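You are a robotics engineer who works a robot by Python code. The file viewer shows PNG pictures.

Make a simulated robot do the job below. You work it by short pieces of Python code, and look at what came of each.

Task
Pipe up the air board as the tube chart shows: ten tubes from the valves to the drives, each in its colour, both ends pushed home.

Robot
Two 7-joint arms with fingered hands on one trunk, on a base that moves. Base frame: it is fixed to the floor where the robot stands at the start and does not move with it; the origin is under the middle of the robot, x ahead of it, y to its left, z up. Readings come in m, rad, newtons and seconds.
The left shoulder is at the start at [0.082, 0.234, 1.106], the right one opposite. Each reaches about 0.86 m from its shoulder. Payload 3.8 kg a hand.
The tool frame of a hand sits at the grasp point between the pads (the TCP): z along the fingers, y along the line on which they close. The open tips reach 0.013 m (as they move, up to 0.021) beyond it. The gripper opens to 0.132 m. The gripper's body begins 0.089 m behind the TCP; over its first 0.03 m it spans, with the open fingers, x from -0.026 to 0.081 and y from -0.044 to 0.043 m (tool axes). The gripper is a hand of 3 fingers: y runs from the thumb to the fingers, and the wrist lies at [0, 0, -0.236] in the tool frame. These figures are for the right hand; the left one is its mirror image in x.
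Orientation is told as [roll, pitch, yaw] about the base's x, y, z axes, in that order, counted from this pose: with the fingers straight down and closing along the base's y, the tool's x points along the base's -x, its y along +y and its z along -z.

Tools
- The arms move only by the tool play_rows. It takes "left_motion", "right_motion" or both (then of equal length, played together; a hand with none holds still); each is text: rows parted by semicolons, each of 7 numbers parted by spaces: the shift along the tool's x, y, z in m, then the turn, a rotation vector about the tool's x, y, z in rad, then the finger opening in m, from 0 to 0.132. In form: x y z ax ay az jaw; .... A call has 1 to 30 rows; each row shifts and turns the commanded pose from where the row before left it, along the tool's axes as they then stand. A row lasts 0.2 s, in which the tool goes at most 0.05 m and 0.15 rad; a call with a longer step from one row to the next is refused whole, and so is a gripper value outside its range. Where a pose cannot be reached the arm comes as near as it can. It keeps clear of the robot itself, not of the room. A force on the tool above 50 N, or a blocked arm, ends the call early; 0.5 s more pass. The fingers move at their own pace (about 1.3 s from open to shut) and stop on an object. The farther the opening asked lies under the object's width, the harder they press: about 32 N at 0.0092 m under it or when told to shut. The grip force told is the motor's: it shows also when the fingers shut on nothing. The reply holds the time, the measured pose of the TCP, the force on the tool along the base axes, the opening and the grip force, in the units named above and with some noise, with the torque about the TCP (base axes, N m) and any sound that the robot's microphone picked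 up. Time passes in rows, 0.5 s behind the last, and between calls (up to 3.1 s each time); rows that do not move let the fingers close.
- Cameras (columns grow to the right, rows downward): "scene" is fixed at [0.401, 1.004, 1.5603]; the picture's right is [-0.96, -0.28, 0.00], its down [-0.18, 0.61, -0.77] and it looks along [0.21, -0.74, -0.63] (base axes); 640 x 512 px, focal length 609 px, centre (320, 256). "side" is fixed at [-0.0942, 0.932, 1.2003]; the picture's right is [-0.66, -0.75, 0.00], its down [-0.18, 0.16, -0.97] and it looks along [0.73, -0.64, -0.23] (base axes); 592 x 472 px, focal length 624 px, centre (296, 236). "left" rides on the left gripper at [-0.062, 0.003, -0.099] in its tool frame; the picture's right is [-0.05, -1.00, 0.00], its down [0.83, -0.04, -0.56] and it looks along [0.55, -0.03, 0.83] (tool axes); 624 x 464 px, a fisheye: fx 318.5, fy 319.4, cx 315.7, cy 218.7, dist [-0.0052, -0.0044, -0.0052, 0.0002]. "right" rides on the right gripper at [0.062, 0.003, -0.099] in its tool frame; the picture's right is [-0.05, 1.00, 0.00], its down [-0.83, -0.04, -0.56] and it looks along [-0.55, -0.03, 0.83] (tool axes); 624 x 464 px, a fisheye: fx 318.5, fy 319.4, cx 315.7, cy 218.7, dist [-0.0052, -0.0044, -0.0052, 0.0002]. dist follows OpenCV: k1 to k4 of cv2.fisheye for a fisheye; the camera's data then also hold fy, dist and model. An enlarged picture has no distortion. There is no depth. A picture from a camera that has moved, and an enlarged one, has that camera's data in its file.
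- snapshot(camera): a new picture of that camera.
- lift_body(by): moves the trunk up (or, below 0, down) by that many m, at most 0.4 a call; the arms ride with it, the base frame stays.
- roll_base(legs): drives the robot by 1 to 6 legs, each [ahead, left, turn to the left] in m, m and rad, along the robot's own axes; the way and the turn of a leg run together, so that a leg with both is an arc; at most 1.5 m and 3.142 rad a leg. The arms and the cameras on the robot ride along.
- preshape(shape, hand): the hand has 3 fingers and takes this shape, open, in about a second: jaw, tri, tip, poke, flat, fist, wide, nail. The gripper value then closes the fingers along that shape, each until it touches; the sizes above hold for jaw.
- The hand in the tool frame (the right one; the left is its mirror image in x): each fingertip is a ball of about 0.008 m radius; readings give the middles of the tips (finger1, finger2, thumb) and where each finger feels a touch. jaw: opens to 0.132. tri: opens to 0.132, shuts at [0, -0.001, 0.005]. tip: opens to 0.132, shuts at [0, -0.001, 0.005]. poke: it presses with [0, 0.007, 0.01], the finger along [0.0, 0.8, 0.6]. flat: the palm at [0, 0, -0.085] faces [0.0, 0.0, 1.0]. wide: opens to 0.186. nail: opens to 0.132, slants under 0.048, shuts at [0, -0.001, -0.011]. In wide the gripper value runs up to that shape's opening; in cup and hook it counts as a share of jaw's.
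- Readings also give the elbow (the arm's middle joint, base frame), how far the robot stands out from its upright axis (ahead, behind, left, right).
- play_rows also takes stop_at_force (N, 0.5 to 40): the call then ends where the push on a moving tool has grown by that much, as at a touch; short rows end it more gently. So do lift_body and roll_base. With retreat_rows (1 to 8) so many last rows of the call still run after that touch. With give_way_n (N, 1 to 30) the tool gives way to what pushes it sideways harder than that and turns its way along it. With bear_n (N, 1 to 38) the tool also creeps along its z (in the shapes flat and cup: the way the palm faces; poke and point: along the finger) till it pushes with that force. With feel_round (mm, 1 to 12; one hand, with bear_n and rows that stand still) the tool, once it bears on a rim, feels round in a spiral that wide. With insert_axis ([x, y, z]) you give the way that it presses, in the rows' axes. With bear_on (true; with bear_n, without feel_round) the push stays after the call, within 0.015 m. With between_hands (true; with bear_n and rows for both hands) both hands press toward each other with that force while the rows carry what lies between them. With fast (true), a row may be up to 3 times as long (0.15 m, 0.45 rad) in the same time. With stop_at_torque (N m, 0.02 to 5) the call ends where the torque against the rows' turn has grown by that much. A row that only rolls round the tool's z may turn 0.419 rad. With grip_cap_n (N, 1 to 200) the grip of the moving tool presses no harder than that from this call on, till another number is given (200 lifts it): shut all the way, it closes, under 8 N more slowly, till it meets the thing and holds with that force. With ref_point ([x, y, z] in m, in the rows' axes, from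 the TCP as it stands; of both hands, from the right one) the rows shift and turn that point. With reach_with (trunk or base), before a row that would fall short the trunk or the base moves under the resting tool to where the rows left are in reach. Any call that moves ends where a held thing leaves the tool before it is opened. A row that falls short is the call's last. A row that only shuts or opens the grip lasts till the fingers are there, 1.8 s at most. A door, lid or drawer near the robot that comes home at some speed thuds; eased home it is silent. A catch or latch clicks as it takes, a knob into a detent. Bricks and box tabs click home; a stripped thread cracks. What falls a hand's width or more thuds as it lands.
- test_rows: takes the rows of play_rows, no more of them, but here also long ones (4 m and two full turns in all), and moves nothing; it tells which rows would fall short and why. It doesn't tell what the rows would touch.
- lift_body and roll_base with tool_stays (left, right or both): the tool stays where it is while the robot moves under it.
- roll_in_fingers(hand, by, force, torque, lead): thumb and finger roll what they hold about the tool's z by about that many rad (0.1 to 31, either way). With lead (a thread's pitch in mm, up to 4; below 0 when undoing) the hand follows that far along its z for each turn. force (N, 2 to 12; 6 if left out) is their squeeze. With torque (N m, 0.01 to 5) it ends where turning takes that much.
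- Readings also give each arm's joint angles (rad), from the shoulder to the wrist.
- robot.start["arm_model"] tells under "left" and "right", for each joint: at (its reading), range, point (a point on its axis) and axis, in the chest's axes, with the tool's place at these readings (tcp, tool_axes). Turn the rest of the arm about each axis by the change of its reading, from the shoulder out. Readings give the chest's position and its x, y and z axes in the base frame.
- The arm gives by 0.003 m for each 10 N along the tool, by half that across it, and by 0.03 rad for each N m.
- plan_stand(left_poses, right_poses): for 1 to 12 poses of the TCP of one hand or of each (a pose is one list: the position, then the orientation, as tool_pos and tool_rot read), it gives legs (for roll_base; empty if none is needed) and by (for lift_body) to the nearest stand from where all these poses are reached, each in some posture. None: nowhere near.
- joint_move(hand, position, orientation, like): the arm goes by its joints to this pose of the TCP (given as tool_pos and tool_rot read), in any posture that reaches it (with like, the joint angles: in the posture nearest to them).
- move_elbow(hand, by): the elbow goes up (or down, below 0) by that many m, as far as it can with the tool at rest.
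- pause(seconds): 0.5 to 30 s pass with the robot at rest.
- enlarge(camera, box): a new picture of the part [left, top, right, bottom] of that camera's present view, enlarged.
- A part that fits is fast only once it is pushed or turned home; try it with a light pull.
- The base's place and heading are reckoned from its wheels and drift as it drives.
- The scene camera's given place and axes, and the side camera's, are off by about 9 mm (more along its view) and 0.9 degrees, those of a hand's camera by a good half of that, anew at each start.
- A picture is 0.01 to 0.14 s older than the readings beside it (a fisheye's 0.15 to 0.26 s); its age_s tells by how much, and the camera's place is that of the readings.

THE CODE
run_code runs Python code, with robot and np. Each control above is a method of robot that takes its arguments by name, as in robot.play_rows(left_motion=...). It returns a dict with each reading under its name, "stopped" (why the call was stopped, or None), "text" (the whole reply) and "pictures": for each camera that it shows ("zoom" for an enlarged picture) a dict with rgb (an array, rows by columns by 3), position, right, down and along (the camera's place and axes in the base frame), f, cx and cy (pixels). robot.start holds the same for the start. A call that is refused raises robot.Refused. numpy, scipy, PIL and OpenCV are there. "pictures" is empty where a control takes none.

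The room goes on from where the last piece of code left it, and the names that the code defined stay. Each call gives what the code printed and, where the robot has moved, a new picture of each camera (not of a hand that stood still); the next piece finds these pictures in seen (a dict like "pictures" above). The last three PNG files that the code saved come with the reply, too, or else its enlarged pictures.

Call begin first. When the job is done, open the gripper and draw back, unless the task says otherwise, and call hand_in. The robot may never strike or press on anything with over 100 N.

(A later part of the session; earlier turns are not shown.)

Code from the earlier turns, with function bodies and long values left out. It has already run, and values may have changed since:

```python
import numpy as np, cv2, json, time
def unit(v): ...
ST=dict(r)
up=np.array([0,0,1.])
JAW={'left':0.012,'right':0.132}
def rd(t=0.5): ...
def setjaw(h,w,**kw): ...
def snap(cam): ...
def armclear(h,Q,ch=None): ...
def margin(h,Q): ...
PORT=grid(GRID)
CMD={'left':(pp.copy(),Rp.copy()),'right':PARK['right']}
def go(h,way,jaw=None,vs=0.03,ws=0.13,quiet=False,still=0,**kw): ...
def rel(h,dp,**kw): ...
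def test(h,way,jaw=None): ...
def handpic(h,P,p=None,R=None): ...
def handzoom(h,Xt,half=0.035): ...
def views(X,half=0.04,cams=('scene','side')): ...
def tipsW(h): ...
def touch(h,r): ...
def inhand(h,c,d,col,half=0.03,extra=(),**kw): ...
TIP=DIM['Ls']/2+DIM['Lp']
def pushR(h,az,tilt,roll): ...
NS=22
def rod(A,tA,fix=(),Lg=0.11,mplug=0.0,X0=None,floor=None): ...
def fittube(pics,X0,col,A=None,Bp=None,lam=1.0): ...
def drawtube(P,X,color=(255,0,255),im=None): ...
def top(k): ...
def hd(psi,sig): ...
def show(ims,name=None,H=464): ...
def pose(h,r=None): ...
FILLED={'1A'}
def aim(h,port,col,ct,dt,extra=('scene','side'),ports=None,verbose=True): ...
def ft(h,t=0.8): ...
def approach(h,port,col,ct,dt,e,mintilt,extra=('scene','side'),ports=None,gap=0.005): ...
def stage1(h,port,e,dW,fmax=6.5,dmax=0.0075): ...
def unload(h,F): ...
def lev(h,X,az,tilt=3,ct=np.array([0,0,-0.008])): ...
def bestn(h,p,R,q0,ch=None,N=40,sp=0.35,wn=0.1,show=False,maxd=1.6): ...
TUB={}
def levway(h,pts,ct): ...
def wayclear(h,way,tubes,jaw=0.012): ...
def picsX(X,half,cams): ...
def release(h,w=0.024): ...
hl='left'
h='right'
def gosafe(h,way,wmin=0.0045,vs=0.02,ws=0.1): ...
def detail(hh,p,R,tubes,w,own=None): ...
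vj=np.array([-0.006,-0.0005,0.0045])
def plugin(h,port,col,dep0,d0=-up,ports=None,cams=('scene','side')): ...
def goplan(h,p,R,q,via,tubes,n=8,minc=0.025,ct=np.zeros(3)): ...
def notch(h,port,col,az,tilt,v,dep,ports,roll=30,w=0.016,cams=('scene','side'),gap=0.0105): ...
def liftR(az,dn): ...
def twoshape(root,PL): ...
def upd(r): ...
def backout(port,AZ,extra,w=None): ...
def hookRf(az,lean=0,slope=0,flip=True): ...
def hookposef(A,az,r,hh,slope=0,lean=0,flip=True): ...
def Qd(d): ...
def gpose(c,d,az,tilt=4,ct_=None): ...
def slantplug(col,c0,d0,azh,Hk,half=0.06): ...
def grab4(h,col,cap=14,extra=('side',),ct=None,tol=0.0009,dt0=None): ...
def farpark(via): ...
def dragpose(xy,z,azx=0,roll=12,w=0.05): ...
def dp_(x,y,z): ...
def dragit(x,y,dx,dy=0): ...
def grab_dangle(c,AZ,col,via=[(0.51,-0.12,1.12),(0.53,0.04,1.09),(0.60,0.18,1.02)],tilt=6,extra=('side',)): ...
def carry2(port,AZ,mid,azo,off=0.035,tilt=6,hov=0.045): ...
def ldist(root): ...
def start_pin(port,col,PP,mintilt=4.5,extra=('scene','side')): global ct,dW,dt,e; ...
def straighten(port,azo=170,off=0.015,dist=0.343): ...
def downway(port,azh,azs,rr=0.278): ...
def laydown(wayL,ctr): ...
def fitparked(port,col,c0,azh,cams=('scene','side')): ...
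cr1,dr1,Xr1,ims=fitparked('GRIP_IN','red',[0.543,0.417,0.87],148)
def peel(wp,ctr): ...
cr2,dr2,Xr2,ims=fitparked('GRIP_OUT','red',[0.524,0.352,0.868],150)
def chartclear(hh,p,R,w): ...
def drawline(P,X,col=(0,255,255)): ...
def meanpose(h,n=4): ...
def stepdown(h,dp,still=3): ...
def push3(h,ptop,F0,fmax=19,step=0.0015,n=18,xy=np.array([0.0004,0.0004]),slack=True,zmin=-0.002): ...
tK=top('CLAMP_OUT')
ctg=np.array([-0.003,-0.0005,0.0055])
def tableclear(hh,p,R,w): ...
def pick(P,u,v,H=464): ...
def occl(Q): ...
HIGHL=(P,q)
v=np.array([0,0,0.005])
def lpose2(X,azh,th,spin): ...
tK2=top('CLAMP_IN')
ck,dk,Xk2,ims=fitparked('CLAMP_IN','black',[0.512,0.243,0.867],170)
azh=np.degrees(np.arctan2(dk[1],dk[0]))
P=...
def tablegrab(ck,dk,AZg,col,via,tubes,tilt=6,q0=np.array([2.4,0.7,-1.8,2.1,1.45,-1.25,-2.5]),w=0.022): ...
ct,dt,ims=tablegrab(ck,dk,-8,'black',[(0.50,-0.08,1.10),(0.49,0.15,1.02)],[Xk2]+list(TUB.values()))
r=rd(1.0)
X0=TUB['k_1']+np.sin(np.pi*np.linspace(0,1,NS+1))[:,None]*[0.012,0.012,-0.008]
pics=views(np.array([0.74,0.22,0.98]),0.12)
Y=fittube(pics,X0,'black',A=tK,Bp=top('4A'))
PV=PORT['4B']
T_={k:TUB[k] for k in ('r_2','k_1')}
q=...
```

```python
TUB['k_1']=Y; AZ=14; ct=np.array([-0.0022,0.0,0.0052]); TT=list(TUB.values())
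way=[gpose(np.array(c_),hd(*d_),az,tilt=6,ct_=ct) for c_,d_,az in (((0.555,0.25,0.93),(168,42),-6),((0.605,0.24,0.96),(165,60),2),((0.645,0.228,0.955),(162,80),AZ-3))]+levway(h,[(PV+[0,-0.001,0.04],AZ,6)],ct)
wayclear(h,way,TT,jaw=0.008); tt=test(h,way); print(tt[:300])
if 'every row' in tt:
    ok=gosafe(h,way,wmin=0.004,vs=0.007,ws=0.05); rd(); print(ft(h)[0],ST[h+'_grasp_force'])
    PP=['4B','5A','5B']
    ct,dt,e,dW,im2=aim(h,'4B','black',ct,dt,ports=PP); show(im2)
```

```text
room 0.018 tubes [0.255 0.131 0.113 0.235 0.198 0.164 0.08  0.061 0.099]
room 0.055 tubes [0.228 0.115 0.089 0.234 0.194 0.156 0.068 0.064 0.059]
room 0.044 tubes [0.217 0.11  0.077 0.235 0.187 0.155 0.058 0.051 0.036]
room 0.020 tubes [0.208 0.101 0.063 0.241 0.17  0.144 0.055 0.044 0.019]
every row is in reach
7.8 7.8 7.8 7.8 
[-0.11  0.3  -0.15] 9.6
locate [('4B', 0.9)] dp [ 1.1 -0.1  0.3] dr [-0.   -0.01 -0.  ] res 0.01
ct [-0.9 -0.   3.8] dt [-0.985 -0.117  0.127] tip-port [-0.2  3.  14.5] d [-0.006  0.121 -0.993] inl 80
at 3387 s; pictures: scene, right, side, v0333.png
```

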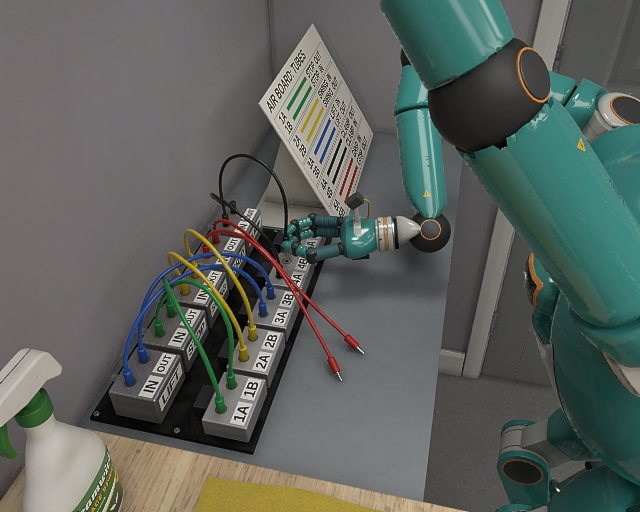

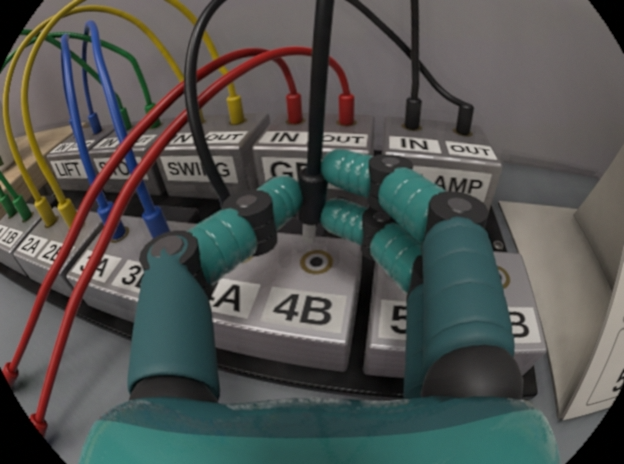

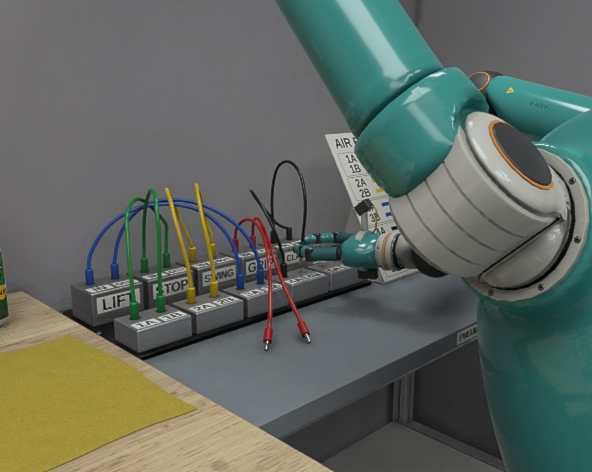

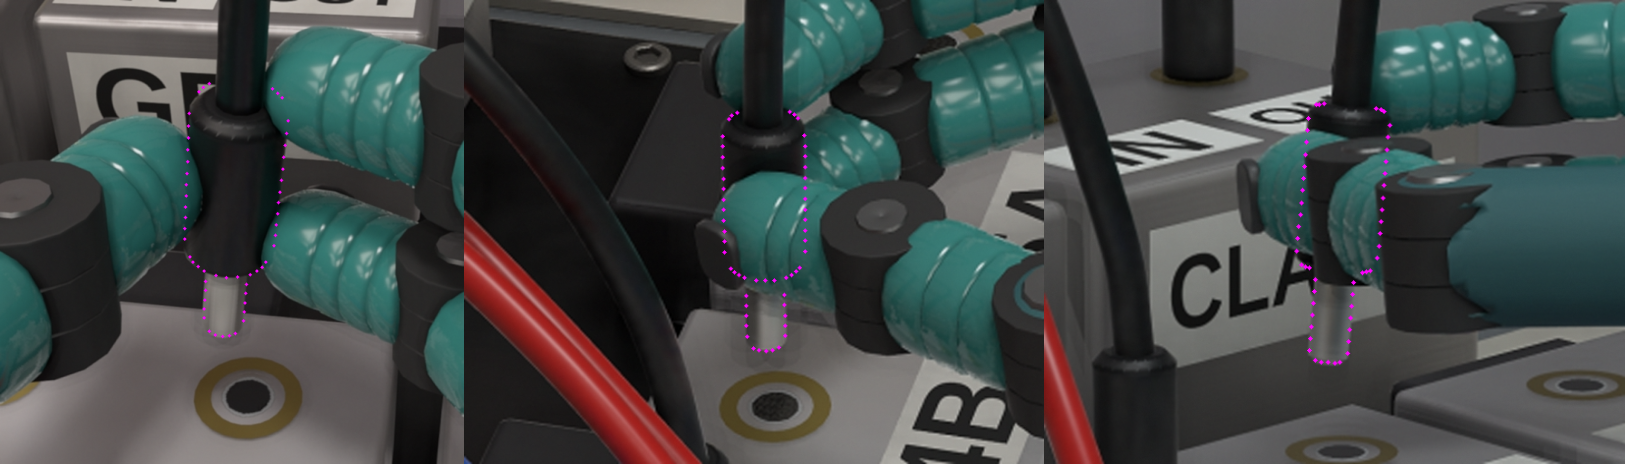

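```python
ct,dt,e,dW,ims,jump=approach(h,'4B','black',ct,dt,e,4.0,ports=PP); F=None
if jump<0.0018 and np.linalg.norm(e[:2])<0.002:
    dep,F=stage1(h,'4B',e,dW,fmax=6.0,dmax=0.008)
    ct,dt,e,dW,im2=aim(h,'4B','black',ct,dt,ports=PP); ims=ims[:1]+im2
show(ims)
```

```text
locate [('4B', 0.82)] dp [0.5 0.5 0.3] dr [ 0. -0.  0.] res 0.01
ct [-1.8 -0.1  5.1] dt [-0.984 -0.13   0.122] tip-port [0.6 0.3 4.5] d [-0.01   0.012 -1.   ] inl 83
in-hand tip change 1.6 mm
0.2/0.2 F[-0.4, -0.0, -0.0] T0.02 w7.8
1.4/1.4 F[-0.6, -0.1, -0.4] T0.03 w7.8
2.6/2.6 F[-0.0, 0.5, -0.2] T0.05 w7.8
3.8/3.6 F[-0.3, 0.3, 0.3] T0.03 w7.8
5.0/3.9 F[-0.4, -0.2, 1.8] T0.05 w7.8
6.2/4.4 F[-0.2, -0.1, 3.1] T0.05 w7.2
7.4/5.2 F[-0.1, -0.4, 3.8] T0.07 w7.2
8.6/7.2 F[0.2, -0.7, 2.4] T0.06 w7.2
9.8/8.2 F[-0.5, 0.2, 2.8] T0.03 w7.1
locate [('5B', 0.62)] dp [ 0.3  0.7 -0.1] dr [ 0.01 -0.    0.01] res 0.01
ct [-1.4 -0.4  5.2] dt [-0.983 -0.11   0.148] tip-port [ 0.5 -1.2 -8.6] d [ 0.021 -0.002 -1.   ] inl 59
at 3398 s; pictures: scene, right, side, v0334.png
```

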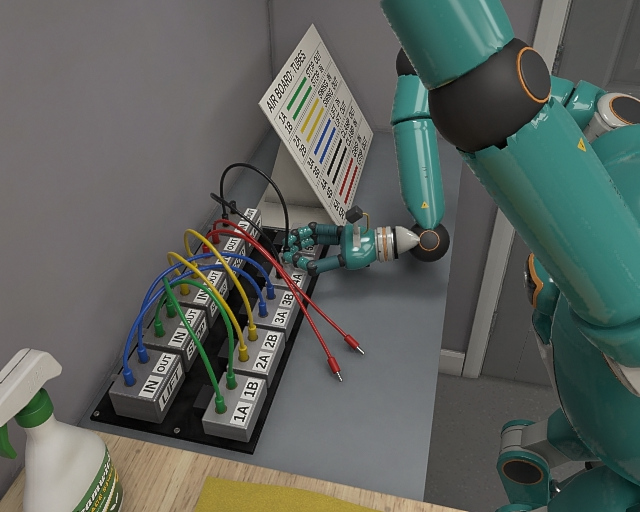

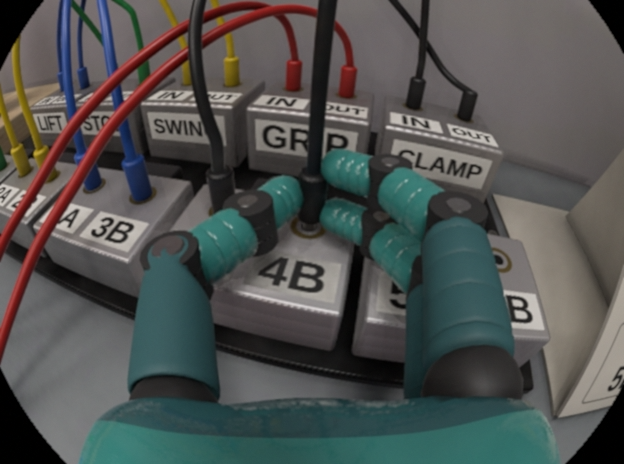

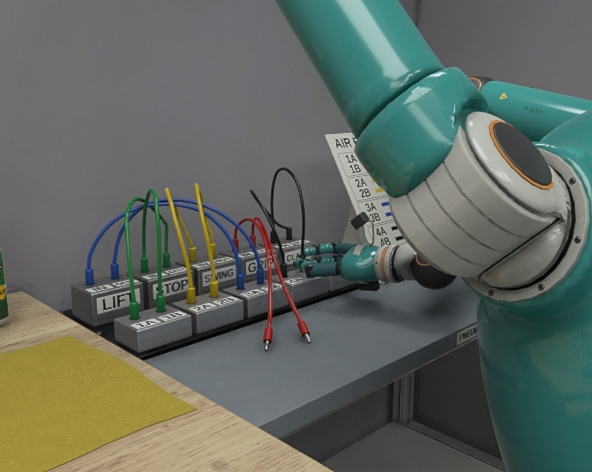

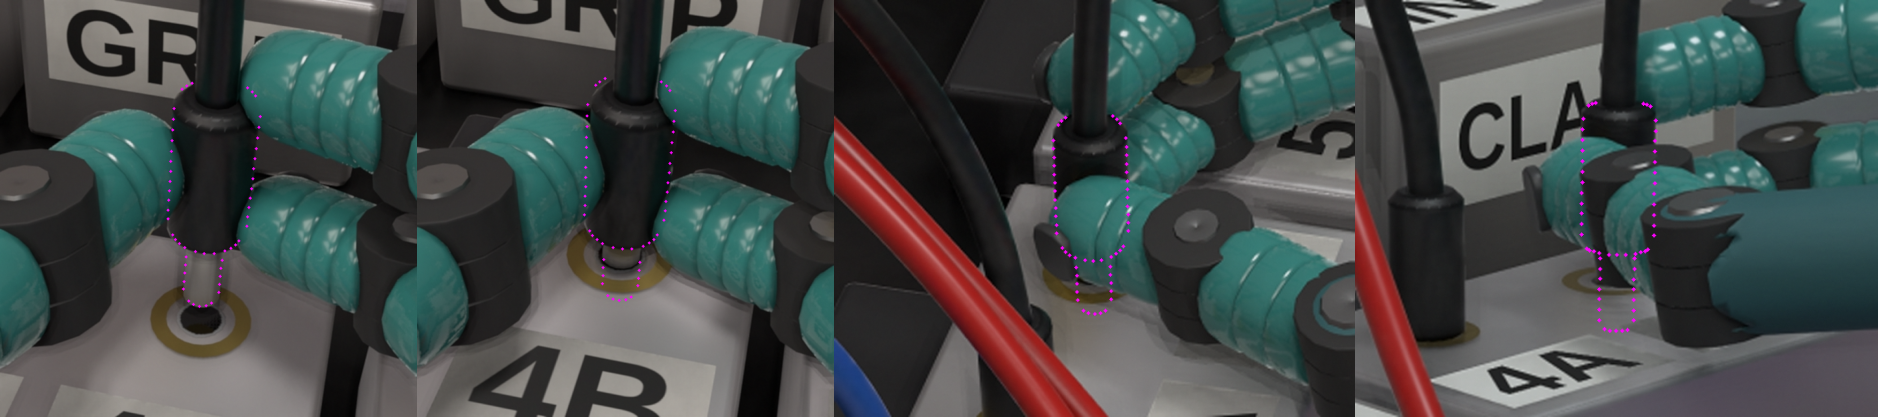

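```python
unload(h,F); PN=['5A','5B']
ptop,ims=notch(h,'4B','black',AZ,10,vj,-e[2],PN,gap=0.0095); print(ptop); show(ims)
Xv=np.array([PORT['4B']+[0,0,z] for z in np.arange(0,0.09,0.01)]); rd()
pics=picsX(top('4B')+[0,0,0.02],0.04,('scene','side','right')); print(np.round(tipsW(h)-PORT['4B'],4))
show([drawline(P,np.vstack([Xv,tipsW(h)])) for P in pics],H=500)
```

```text
no rings
F [0.02 0.   0.1 ]
4B depth 8.4 lean [-0.9 -0.5] inl 70
notch error [ 0.3  0.8 -0.1]
[0.668  0.228  0.9215]
[[ 0.005  -0.0029  0.0614]
 [ 0.0043 -0.0154  0.0418]
 [-0.0064  0.0173  0.0346]]
at 3405 s; pictures: scene, right, side, v0335.png, v0336.png
```

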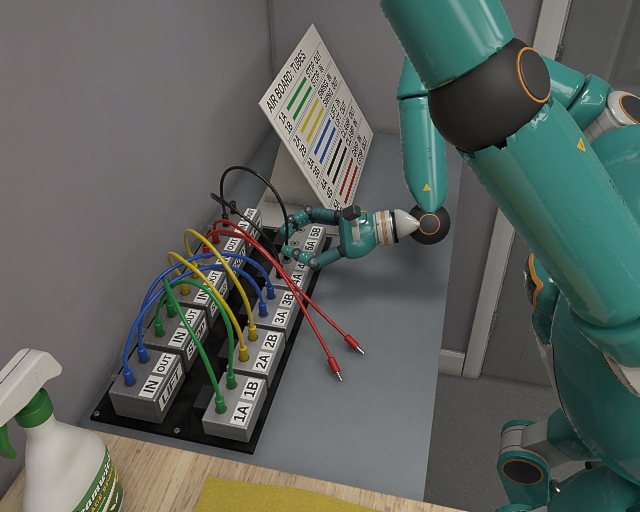

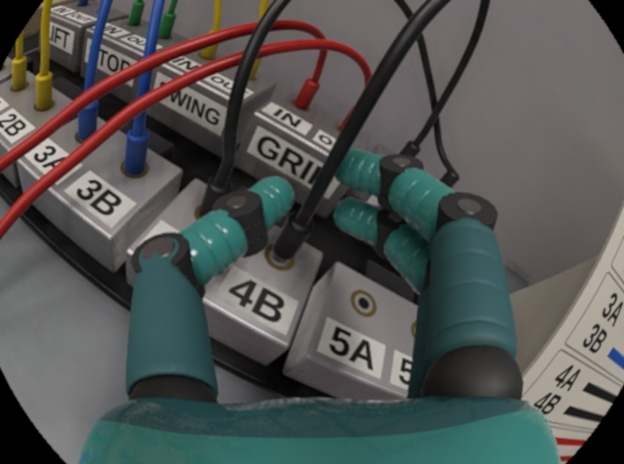

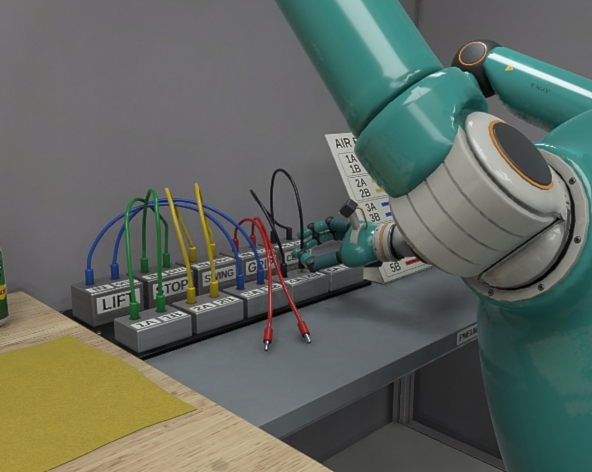

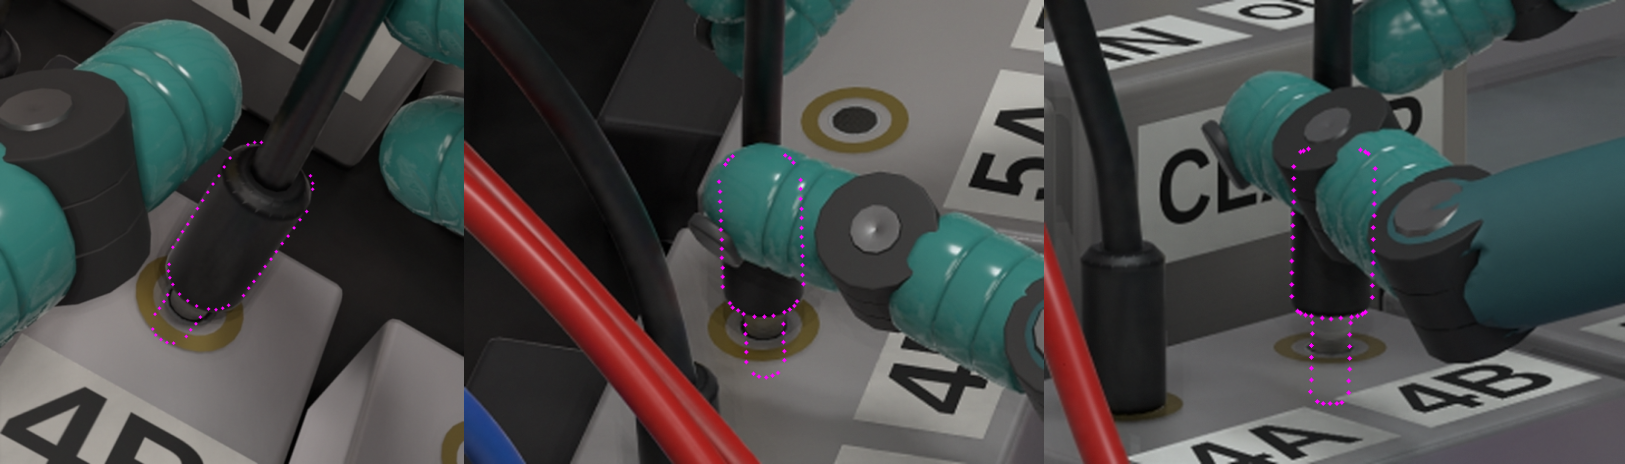

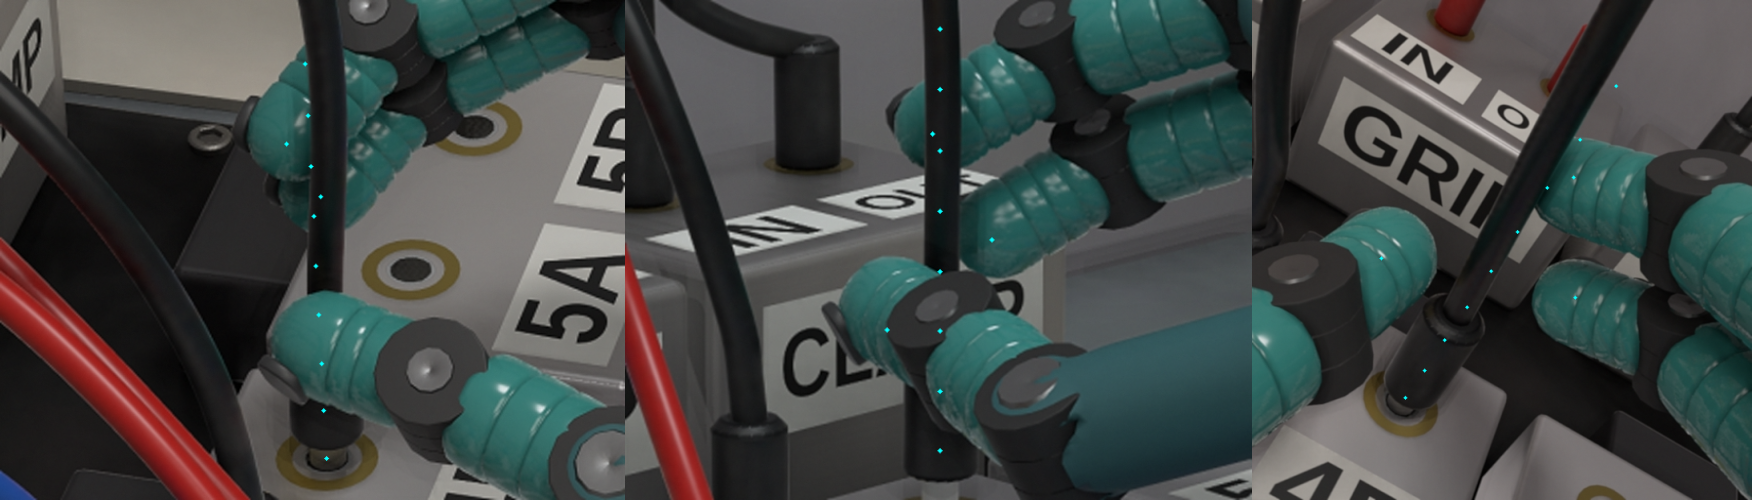

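```python
rel(h,[0,0,-0.002],vs=0.002,quiet=True); F0,T0=ft(h)
setjaw(h,0.0,grip_cap_n=14); p,R=meanpose(h,3); print('notch-ptop',np.round((p+R@vj-ptop)*1e3,1),ST[h+'_grip_width'],ft(h)[0]); print(np.round(tipsW(h)-ptop,4))
show([handzoom(h,vj,0.03)['rgb']]+[P['rgb'] for P in views(top('4B')+[0,0,0.01],0.03)])
```

```text
notch-ptop [-0.6  0.6  7.6] 0.0 [-0.35  0.86  1.35]
[[ 0.004   0.0053  0.026 ]
 [ 0.002  -0.0063  0.0051]
 [-0.0029  0.0141  0.0067]]
at 3410 s; pictures: scene, right, side, v0337.png
```

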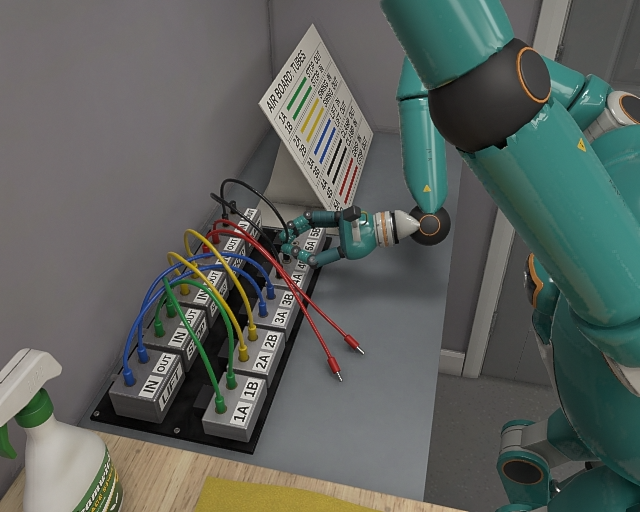

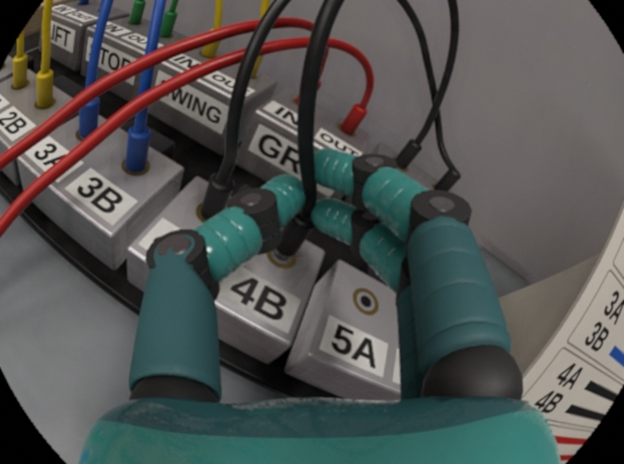

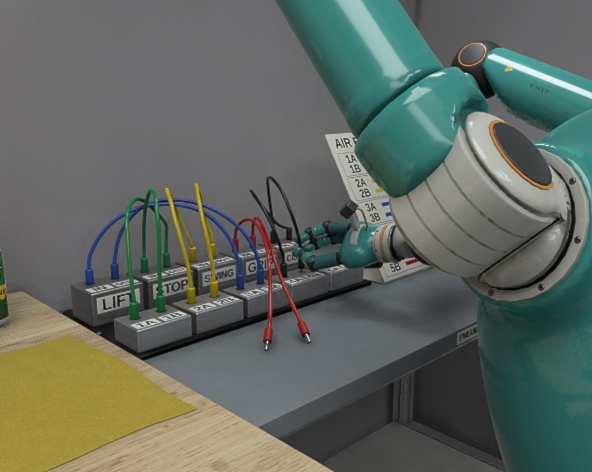

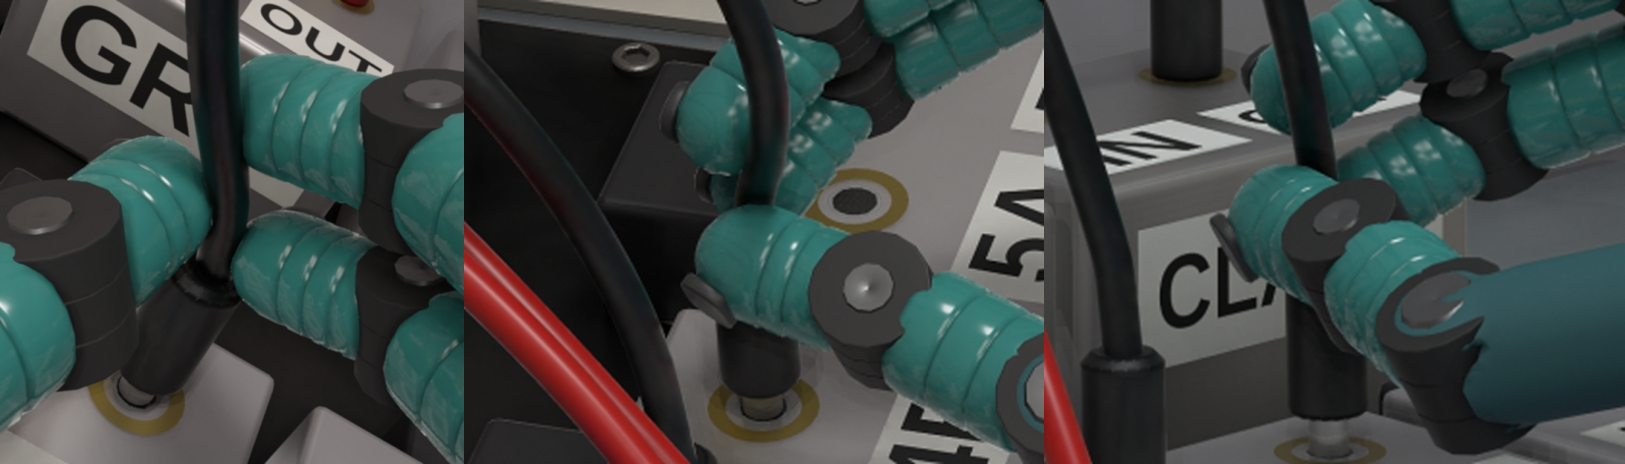

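```python
sn=push3(h,ptop,F0,xy=np.array([0.0003,0.0003]),zmin=-0.005); print(sn,ft(h)[0])
if sn:
    release(h,0.02); FILLED.add('4B'); c,d,pt_,pt,Rt,ims=plugin(h,'4B','black',0.0143,ports=PN); show(ims)
else: show([handzoom(h,vj,0.03)['rgb']]+[P['rgb'] for P in views(top('4B')+[0,0,0.01],0.03)])
```

```text
[-1.3  0.7  6.2] [-0.4  0.7  3.4] w0.0 L0.3 
[-0.2  1.2  6.8] [-0.5  0.3  5.3] w0.0 L0.1 
[-0.4  1.4  6.6] [-0.5 -0.1  5.7] w0.0 L-0.1 
[0.4 1.2 5.7] [-0.7  0.   7.1] w0.0 L-0.0 
[0.6 0.8 5.2] [-0.6 -0.3  8.3] w0.0 L0.1 
[0.4 0.2 3.1] [-1.5 -0.1 10.8] w0.0 L0.1 
[-0.9  0.8  3.9] [-1.8  0.  11.7] w0.0 L0.2 
[ 0.6 -0.1  2.2] [-1.8  0.1 13.6] w0.0 L0.0 
SOUND ['heard: snap']
[ 0.5 -0.3 -0.1] [-2.   0.1 10.4] w0.0 L0.0 ['heard: snap']
lat [ 0.8 -0.8]
True [-1.34 -0.25 10.66]
right at [0.6642 0.2295 0.9272] cmd-meas [ 0.6  0.3 -6.7] 0.7deg F [-1.8, -0.6, 12.5] w 0.0 g 14.2 q [ 2.37  0.63 -2.36  2.22  0.02 -1.54 -2.66]
home push [-1.82  0.05 13.09]
4B depth 15.7 lean [ 0.9 -2.3] inl 65
at 3424 s; pictures: scene, right, side, v0338.png
```

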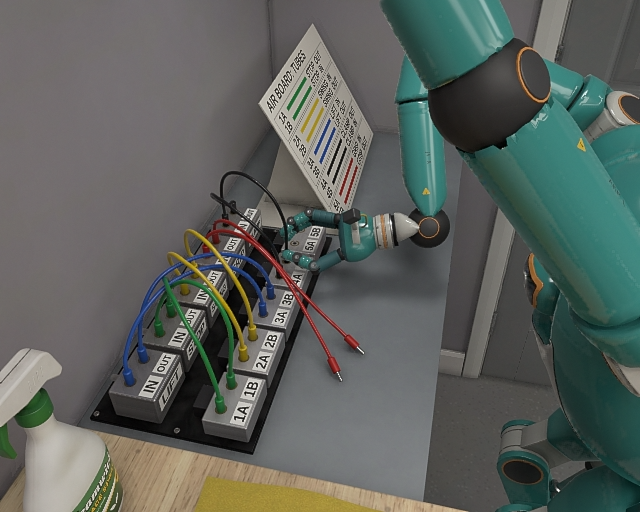

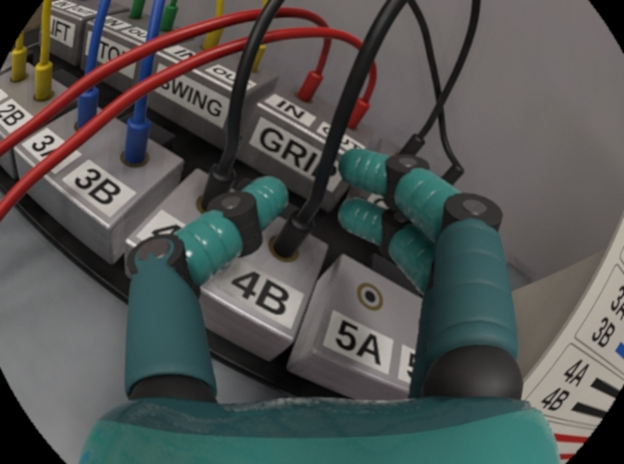

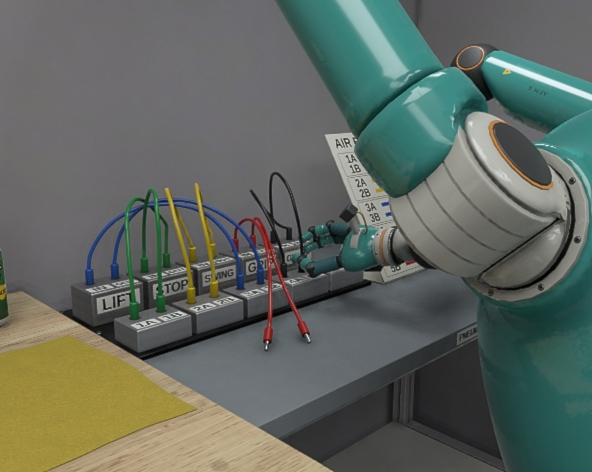

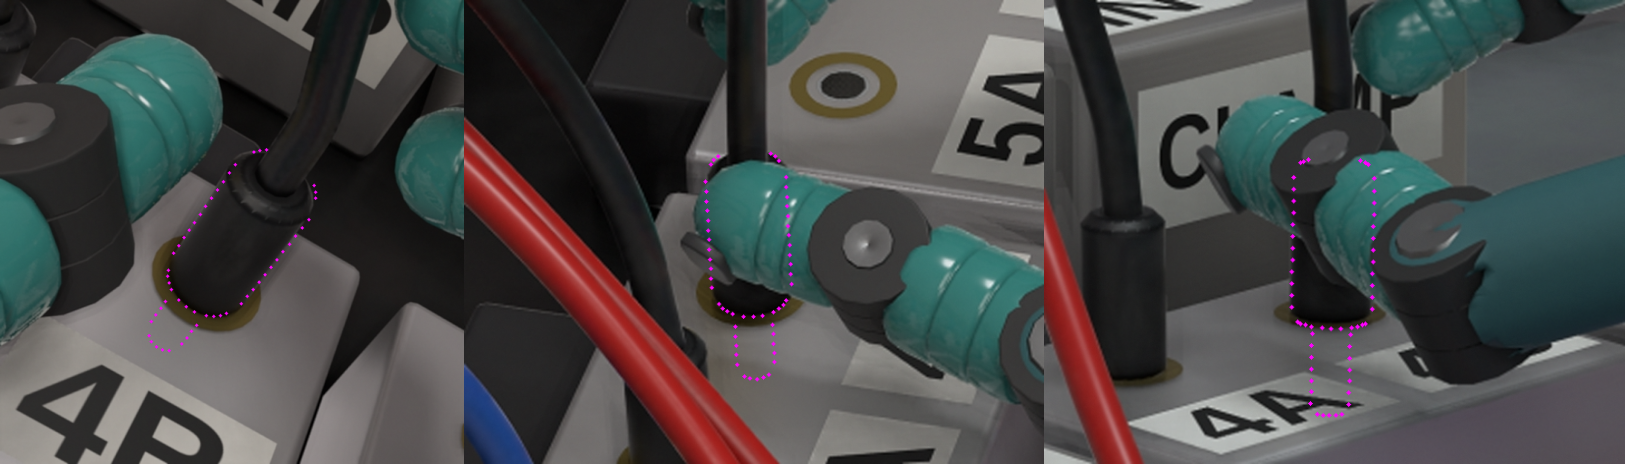

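```python
p,R=CMD[h]
way=[(p-0.028*hd(AZ,0)+[0,0,0.005],R)]+levway(h,[([0.632,0.22,0.96],AZ,18),([0.615,0.235,1.02],10,40)],v)
wayclear(h,way,list(TUB.values()),jaw=0.02); tt=test(h,way); print(tt[:200])
if 'every row' in tt:
    for P in way: go(h,P,vs=0.012,ws=0.08,quiet=True); print(ft(h)[0],end=' ')
    rd(1.0)
    X0=rod(tK2,up,[(NS,top('4B'),-up)],X0=np.array([tK2+(top('4B')-tK2)*s+[0,0,0.12*np.sin(np.pi*s)] for s in np.linspace(0,1,NS+1)]))+np.sin(np.pi*np.linspace(0,1,NS+1))[:,None]**2*[0.003,0.02,0]
    pics=views(np.array([0.73,0.21,0.98]),0.12)+[handpic(h,snap(h),*pose(h))]; Xk=fittube(pics,X0,'black',A=tK2,Bp=top('4B')); print(np.round(Xk[::2],3)); TUB['k_2']=Xk
    TUB['k_1']=fittube(pics,TUB['k_1'],'black',A=tK,Bp=top('4A')); print(np.round(TUB['k_1'][::2],3))
    show([drawtube(dict(P,rgb=drawtube(P,Xk)),TUB['k_1']) for P in pics])
```

```text
room 0.013 tubes [0.205 0.098 0.058 0.239 0.167 0.142 0.062 0.049 0.013]
room 0.020 tubes [0.226 0.112 0.077 0.251 0.191 0.16  0.068 0.058 0.033]
room 0.048 tubes [0.226 0.12  0.089 0.235 0.201 0.164 0.071 0.064 0.048]
every row is in reach
[ 0.1  -0.08  0.22] [-0.01 -0.12 -0.04] [ 0.33 -0.02 -0.23] [[0.8   0.181 0.935]
 [0.799 0.185 0.966]
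 [0.796 0.191 0.996]
 [0.785 0.2   1.024]
 [0.766 0.212 1.046]
 [0.74  0.224 1.055]
 [0.711 0.234 1.049]
 [0.687 0.24  1.03 ]
 [0.67  0.242 1.005]
 [0.665 0.238 0.975]
 [0.666 0.232 0.945]
 [0.668 0.228 0.915]]
[[0.801 0.139 0.934]
 [0.806 0.166 0.946]
 [0.807 0.187 0.968]
 [0.802 0.209 0.989]
 [0.791 0.231 1.007]
 [0.773 0.252 1.02 ]
 [0.749 0.27  1.024]
 [0.722 0.281 1.016]
 [0.697 0.285 0.998]
 [0.679 0.283 0.974]
 [0.67  0.275 0.945]
 [0.667 0.269 0.915]]
at 3432 s; pictures: scene, right, side, v0339.png
```

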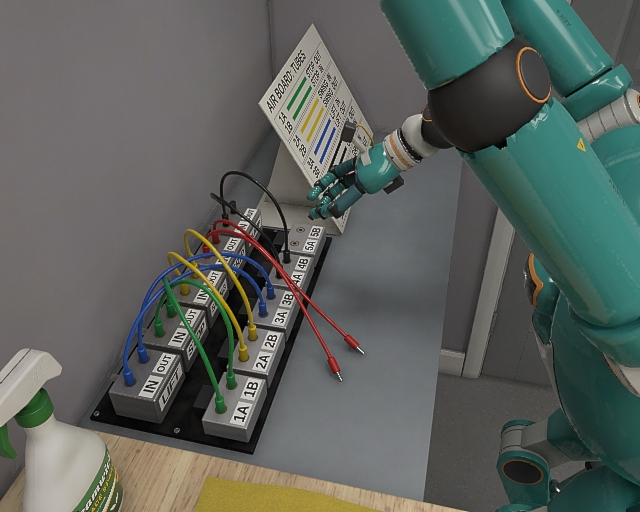

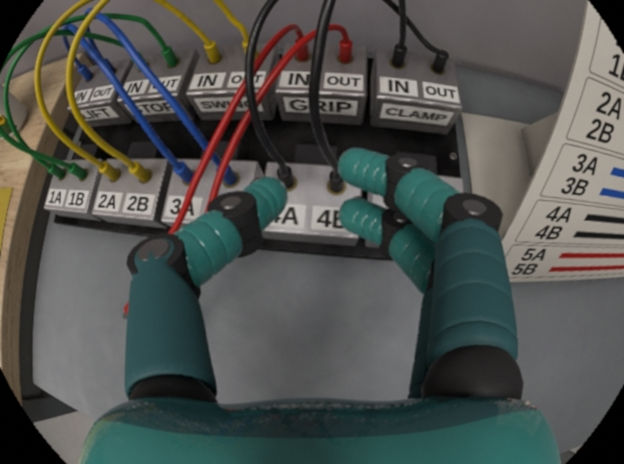

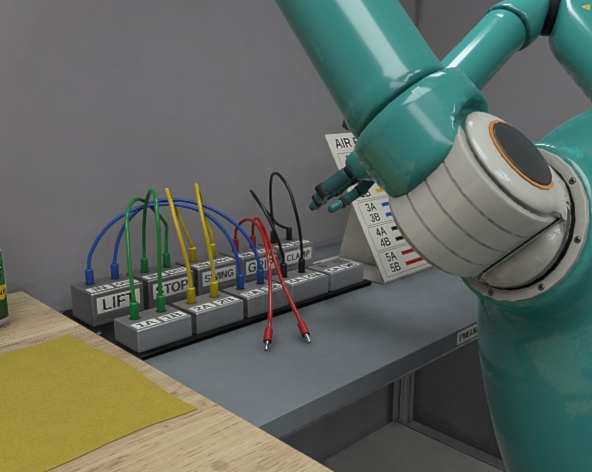

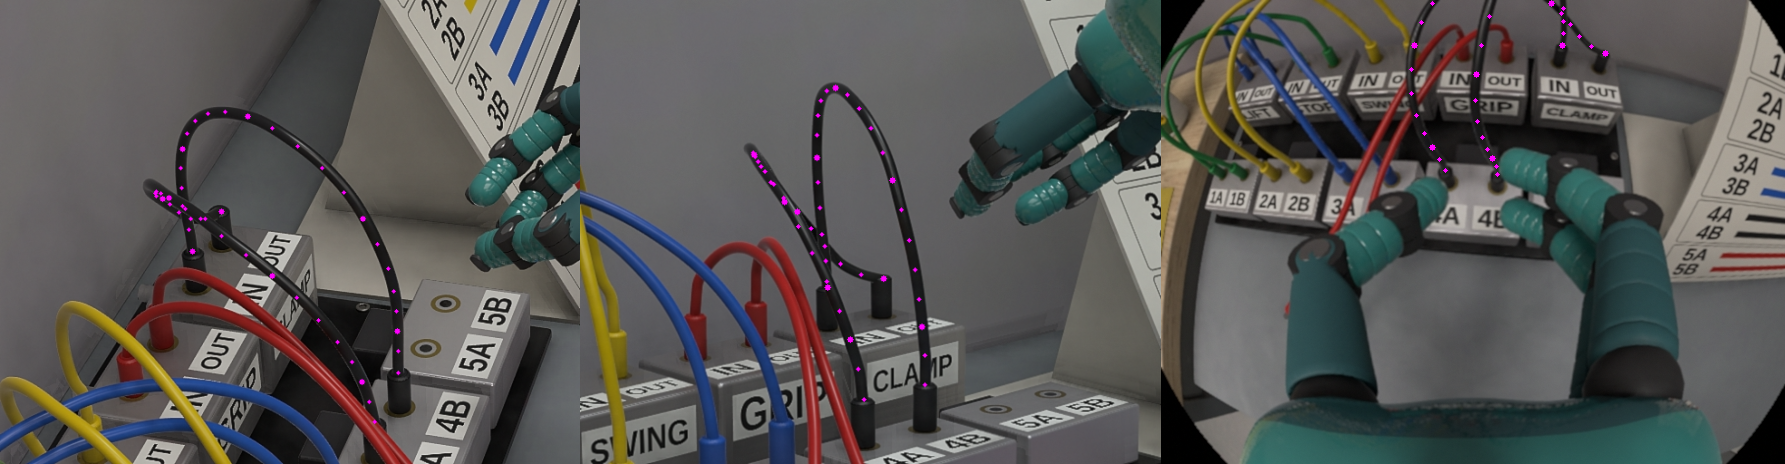

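```python
T_={k:TUB[k] for k in ('k_2',)}
for port in ('5B','5A'):
  PV=PORT[port]; print(port)
  for az in (-20,-10,0,10,20,30):
    Pi=lev(h,PV+[0,0,0.018],az,6,ct); q=bestn(h,*Pi,np.array([2.2,0.8,-2.1,2.25,0.1,-1.6,-2.4]),sp=0.5,maxd=2.2,wn=0.02,N=80)
    R=pushR(h,az,10,30); Pp=(top(port)+[0,0,0.004]-R@vj,R); q2=bestn(h,*Pp,q,sp=0.3) if q is not None else None
    print(' ',az,'ins',chartclear(h,*Pi,0.018).split(' chartleg')[0],detail(h,*Pi,T_,0.018).split('|')[0],None if q is None else (np.round(q,2),round(float(margin(h,q)),2),np.round(armclear(h,q)[0],3)),'| push',chartclear(h,*Pp,0.02).split(' chartleg')[0],None if q2 is None else round(float(margin(h,q2)),2))
cr2,dr2,Xr2,im2=fitparked('GRIP_OUT','red',cr2,150); cr1,dr1,Xr1,im1=fitparked('GRIP_IN','red',cr1,134); print(np.round(Xr2[::2],3)); show(im2[:2]+im1[:2]); show(im2[2:]+im1[2:])
```

```text
5B
  -20 ins chart F1mid 4 k_2 Tkn 30  (array([ 2.38,  0.41, -2.39,  2.07,  0.66, -1.82, -1.89]), 0.18, np.float64(0.043)) | push chart F2mid 4 0.23
  -10 ins chart F1mid -1 k_2 Tkn 41  (array([ 2.31,  0.56, -2.39,  2.18,  0.35, -1.83, -1.99]), 0.18, np.float64(0.043)) | push chart F2mid -0 0.25
  0 ins chart F1mid -4 k_2 Tmid 49  (array([ 2.02,  0.9 , -2.11,  2.26, -0.13, -1.75, -2.42]), 0.26, np.float64(0.043)) | push chart F2mid -4 0.23
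  10 ins chart F2kn -11 k_2 Tmid 54  (array([ 2.14,  0.95, -2.32,  2.28, -0.29, -1.58, -2.3 ]), 0.23, np.float64(0.043)) | push chart F2mid -6 0.2
  20 ins chart F2kn -13 k_2 Tmid 60  (array([ 2.09,  1.11, -2.31,  2.26, -0.54, -1.33, -2.33]), 0.25, np.float64(0.043)) | push chart F2mid -7 0.17
  30 ins chart F1kn -13 k_2 Tmid 66  (array([ 2.03,  1.26, -2.25,  2.21, -0.78, -1.05, -2.27]), 0.3, np.float64(0.043)) | push chart F2kn -12 0.2
5A
  -20 ins chart F1mid 46 k_2 Tmid 2  (array([ 2.41,  0.29, -2.35,  1.98,  0.77, -1.79, -1.9 ]), 0.22, np.float64(0.043)) | push chart F2mid 46 0.27
  -10 ins chart F2kn 39 k_2 Tmid 6  (array([ 2.36,  0.41, -2.36,  2.1 ,  0.49, -1.81, -1.95]), 0.2, np.float64(0.043)) | push chart F2mid 42 0.26
  0 ins chart F2kn 28 k_2 Tmid 11  (array([ 1.74,  0.86, -1.74,  2.21, -0.22, -1.77, -2.73]), 0.24, np.float64(0.043)) | push chart F2kn 35 0.22
  10 ins chart F2kn 19 k_2 Tmid 17  (array([ 2.17,  0.8 , -2.3 ,  2.24, -0.17, -1.65, -2.27]), 0.27, np.float64(0.043)) | push chart F2kn 26 0.23
  20 ins chart F2kn 12 k_2 Tmid 24  (array([ 2.13,  0.96, -2.3 ,  2.25, -0.42, -1.43, -2.32]), 0.26, np.float64(0.043)) | push chart F2kn 17 0.2
  30 ins chart F2base 5 k_2 Ttip 26  (array([ 2.07,  1.12, -2.25,  2.21, -0.66, -1.16, -2.31]), 0.3, np.float64(0.043)) | push chart F2kn 12 0.2
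plug red [0.5201 0.3603 0.8654] [-0.8376  0.3516 -0.4182] inl 97 / 108 
plug red [0.5346 0.414  0.8658] [-0.6146  0.6388 -0.4627] inl 100 / 110 
[[0.798 0.233 0.936]
 [0.786 0.24  0.963]
 [0.762 0.253 0.977]
 [0.734 0.267 0.978]
 [0.707 0.281 0.971]
 [0.681 0.293 0.959]
 [0.656 0.305 0.945]
 [0.632 0.316 0.929]
 [0.607 0.326 0.913]
 [0.582 0.336 0.898]
 [0.556 0.346 0.884]
 [0.53  0.356 0.87 ]]
at 3432 s; pictures: v0340.png, v0341.png
```

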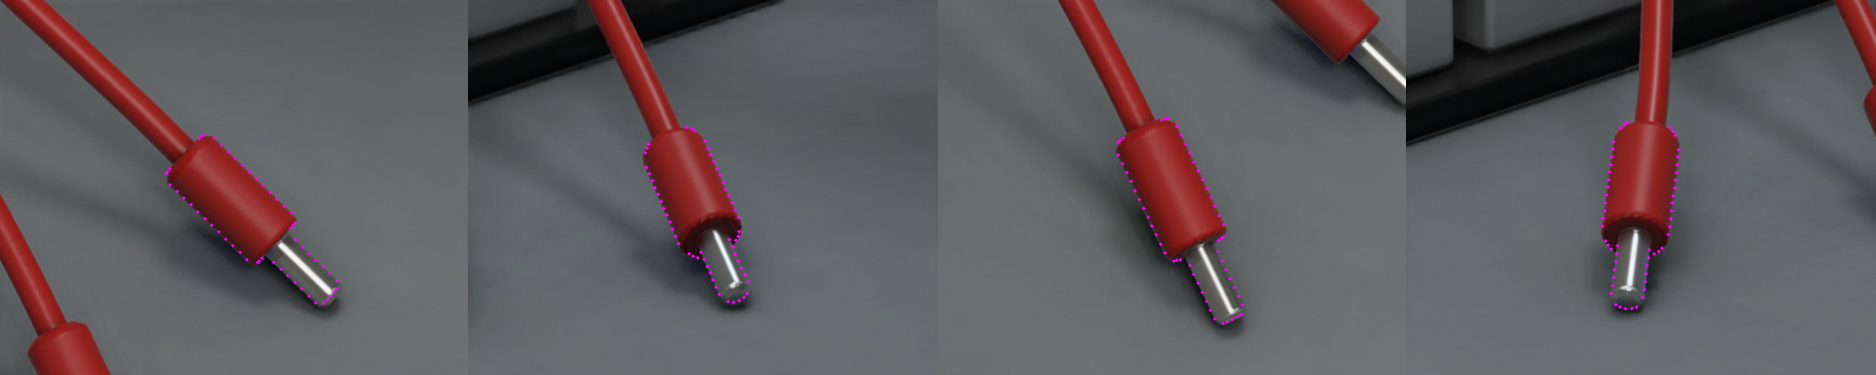

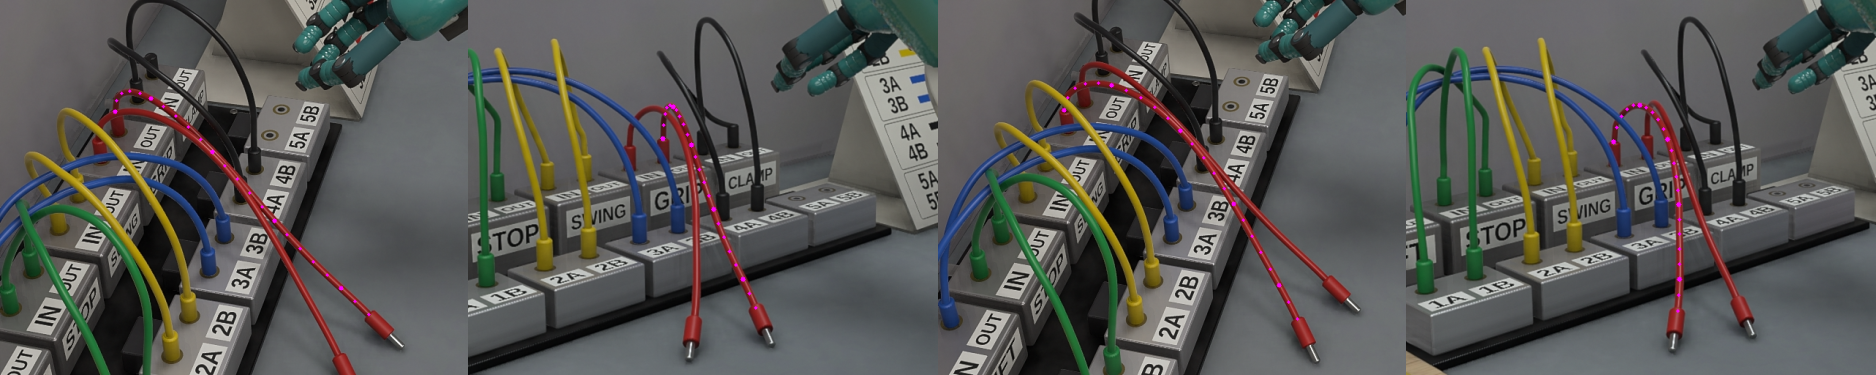

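```python
import inspect
ps=views(np.array([0.66,0.27,0.96]),0.22)
show([P['rgb'] for P in ps],H=800)
print(CMD[h][0],JAW[h],ST[h+'_joints'] if h+'_joints' in ST else list(ST.keys()))
```

```text
[0.6112 0.2343 1.0232] 0.02 ['stopped', 'text', 't', 'left_tool_pos', 'left_tool_rot', 'left_wrist_force', 'left_mean force', 'left_ft_torque', 'left_grip_width', 'left_grasp_force', 'left_shape', 'left_fingertips', 'left_joint angles', 'left_elbow', 'right_tool_pos', 'right_tool_rot', 'right_wrist_force', 'right_mean force', 'right_ft_torque', 'right_grip_width', 'right_grasp_force', 'right_shape', 'right_fingertips', 'right_joint angles', 'right_elbow', "left joints allow a turn about the tool's z of", 'trunk travel left (down, up)', 'robot x, y, heading', 'stands out', 'chest position', 'chest axes', 'pictures', "right joints allow a turn about the tool's z of", 'right_touch', 'stopped in row 6 (right hand)', 'stopped in row 4 (right hand)', 'stopped in row 5 (right hand)', 'left_touch', 'stopped in row 6 (left hand)', 'heard', 'stopped (left hand)', 'stopped in row 9 (left hand)', 'stopped in row 9 (right hand)', 'stopped in row 12 (right hand)', 'stopped in row 10 (left hand)', 'stopped in row 14 (left hand)', 'stopped in row 14 (right hand)', 'stopped in row 11 (right hand)', 'stopped in row 8 (right hand)', 'stopped in row 10 (right hand)', 'stopped in row 7 (right hand)', 'stopped in row 3 (left hand)', 'stopped in row 4 (left hand)', 'stopped in row 11 (left hand)', 'stopped in row 5 (left hand)']
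at 3432 s; pictures: v0342.png
```

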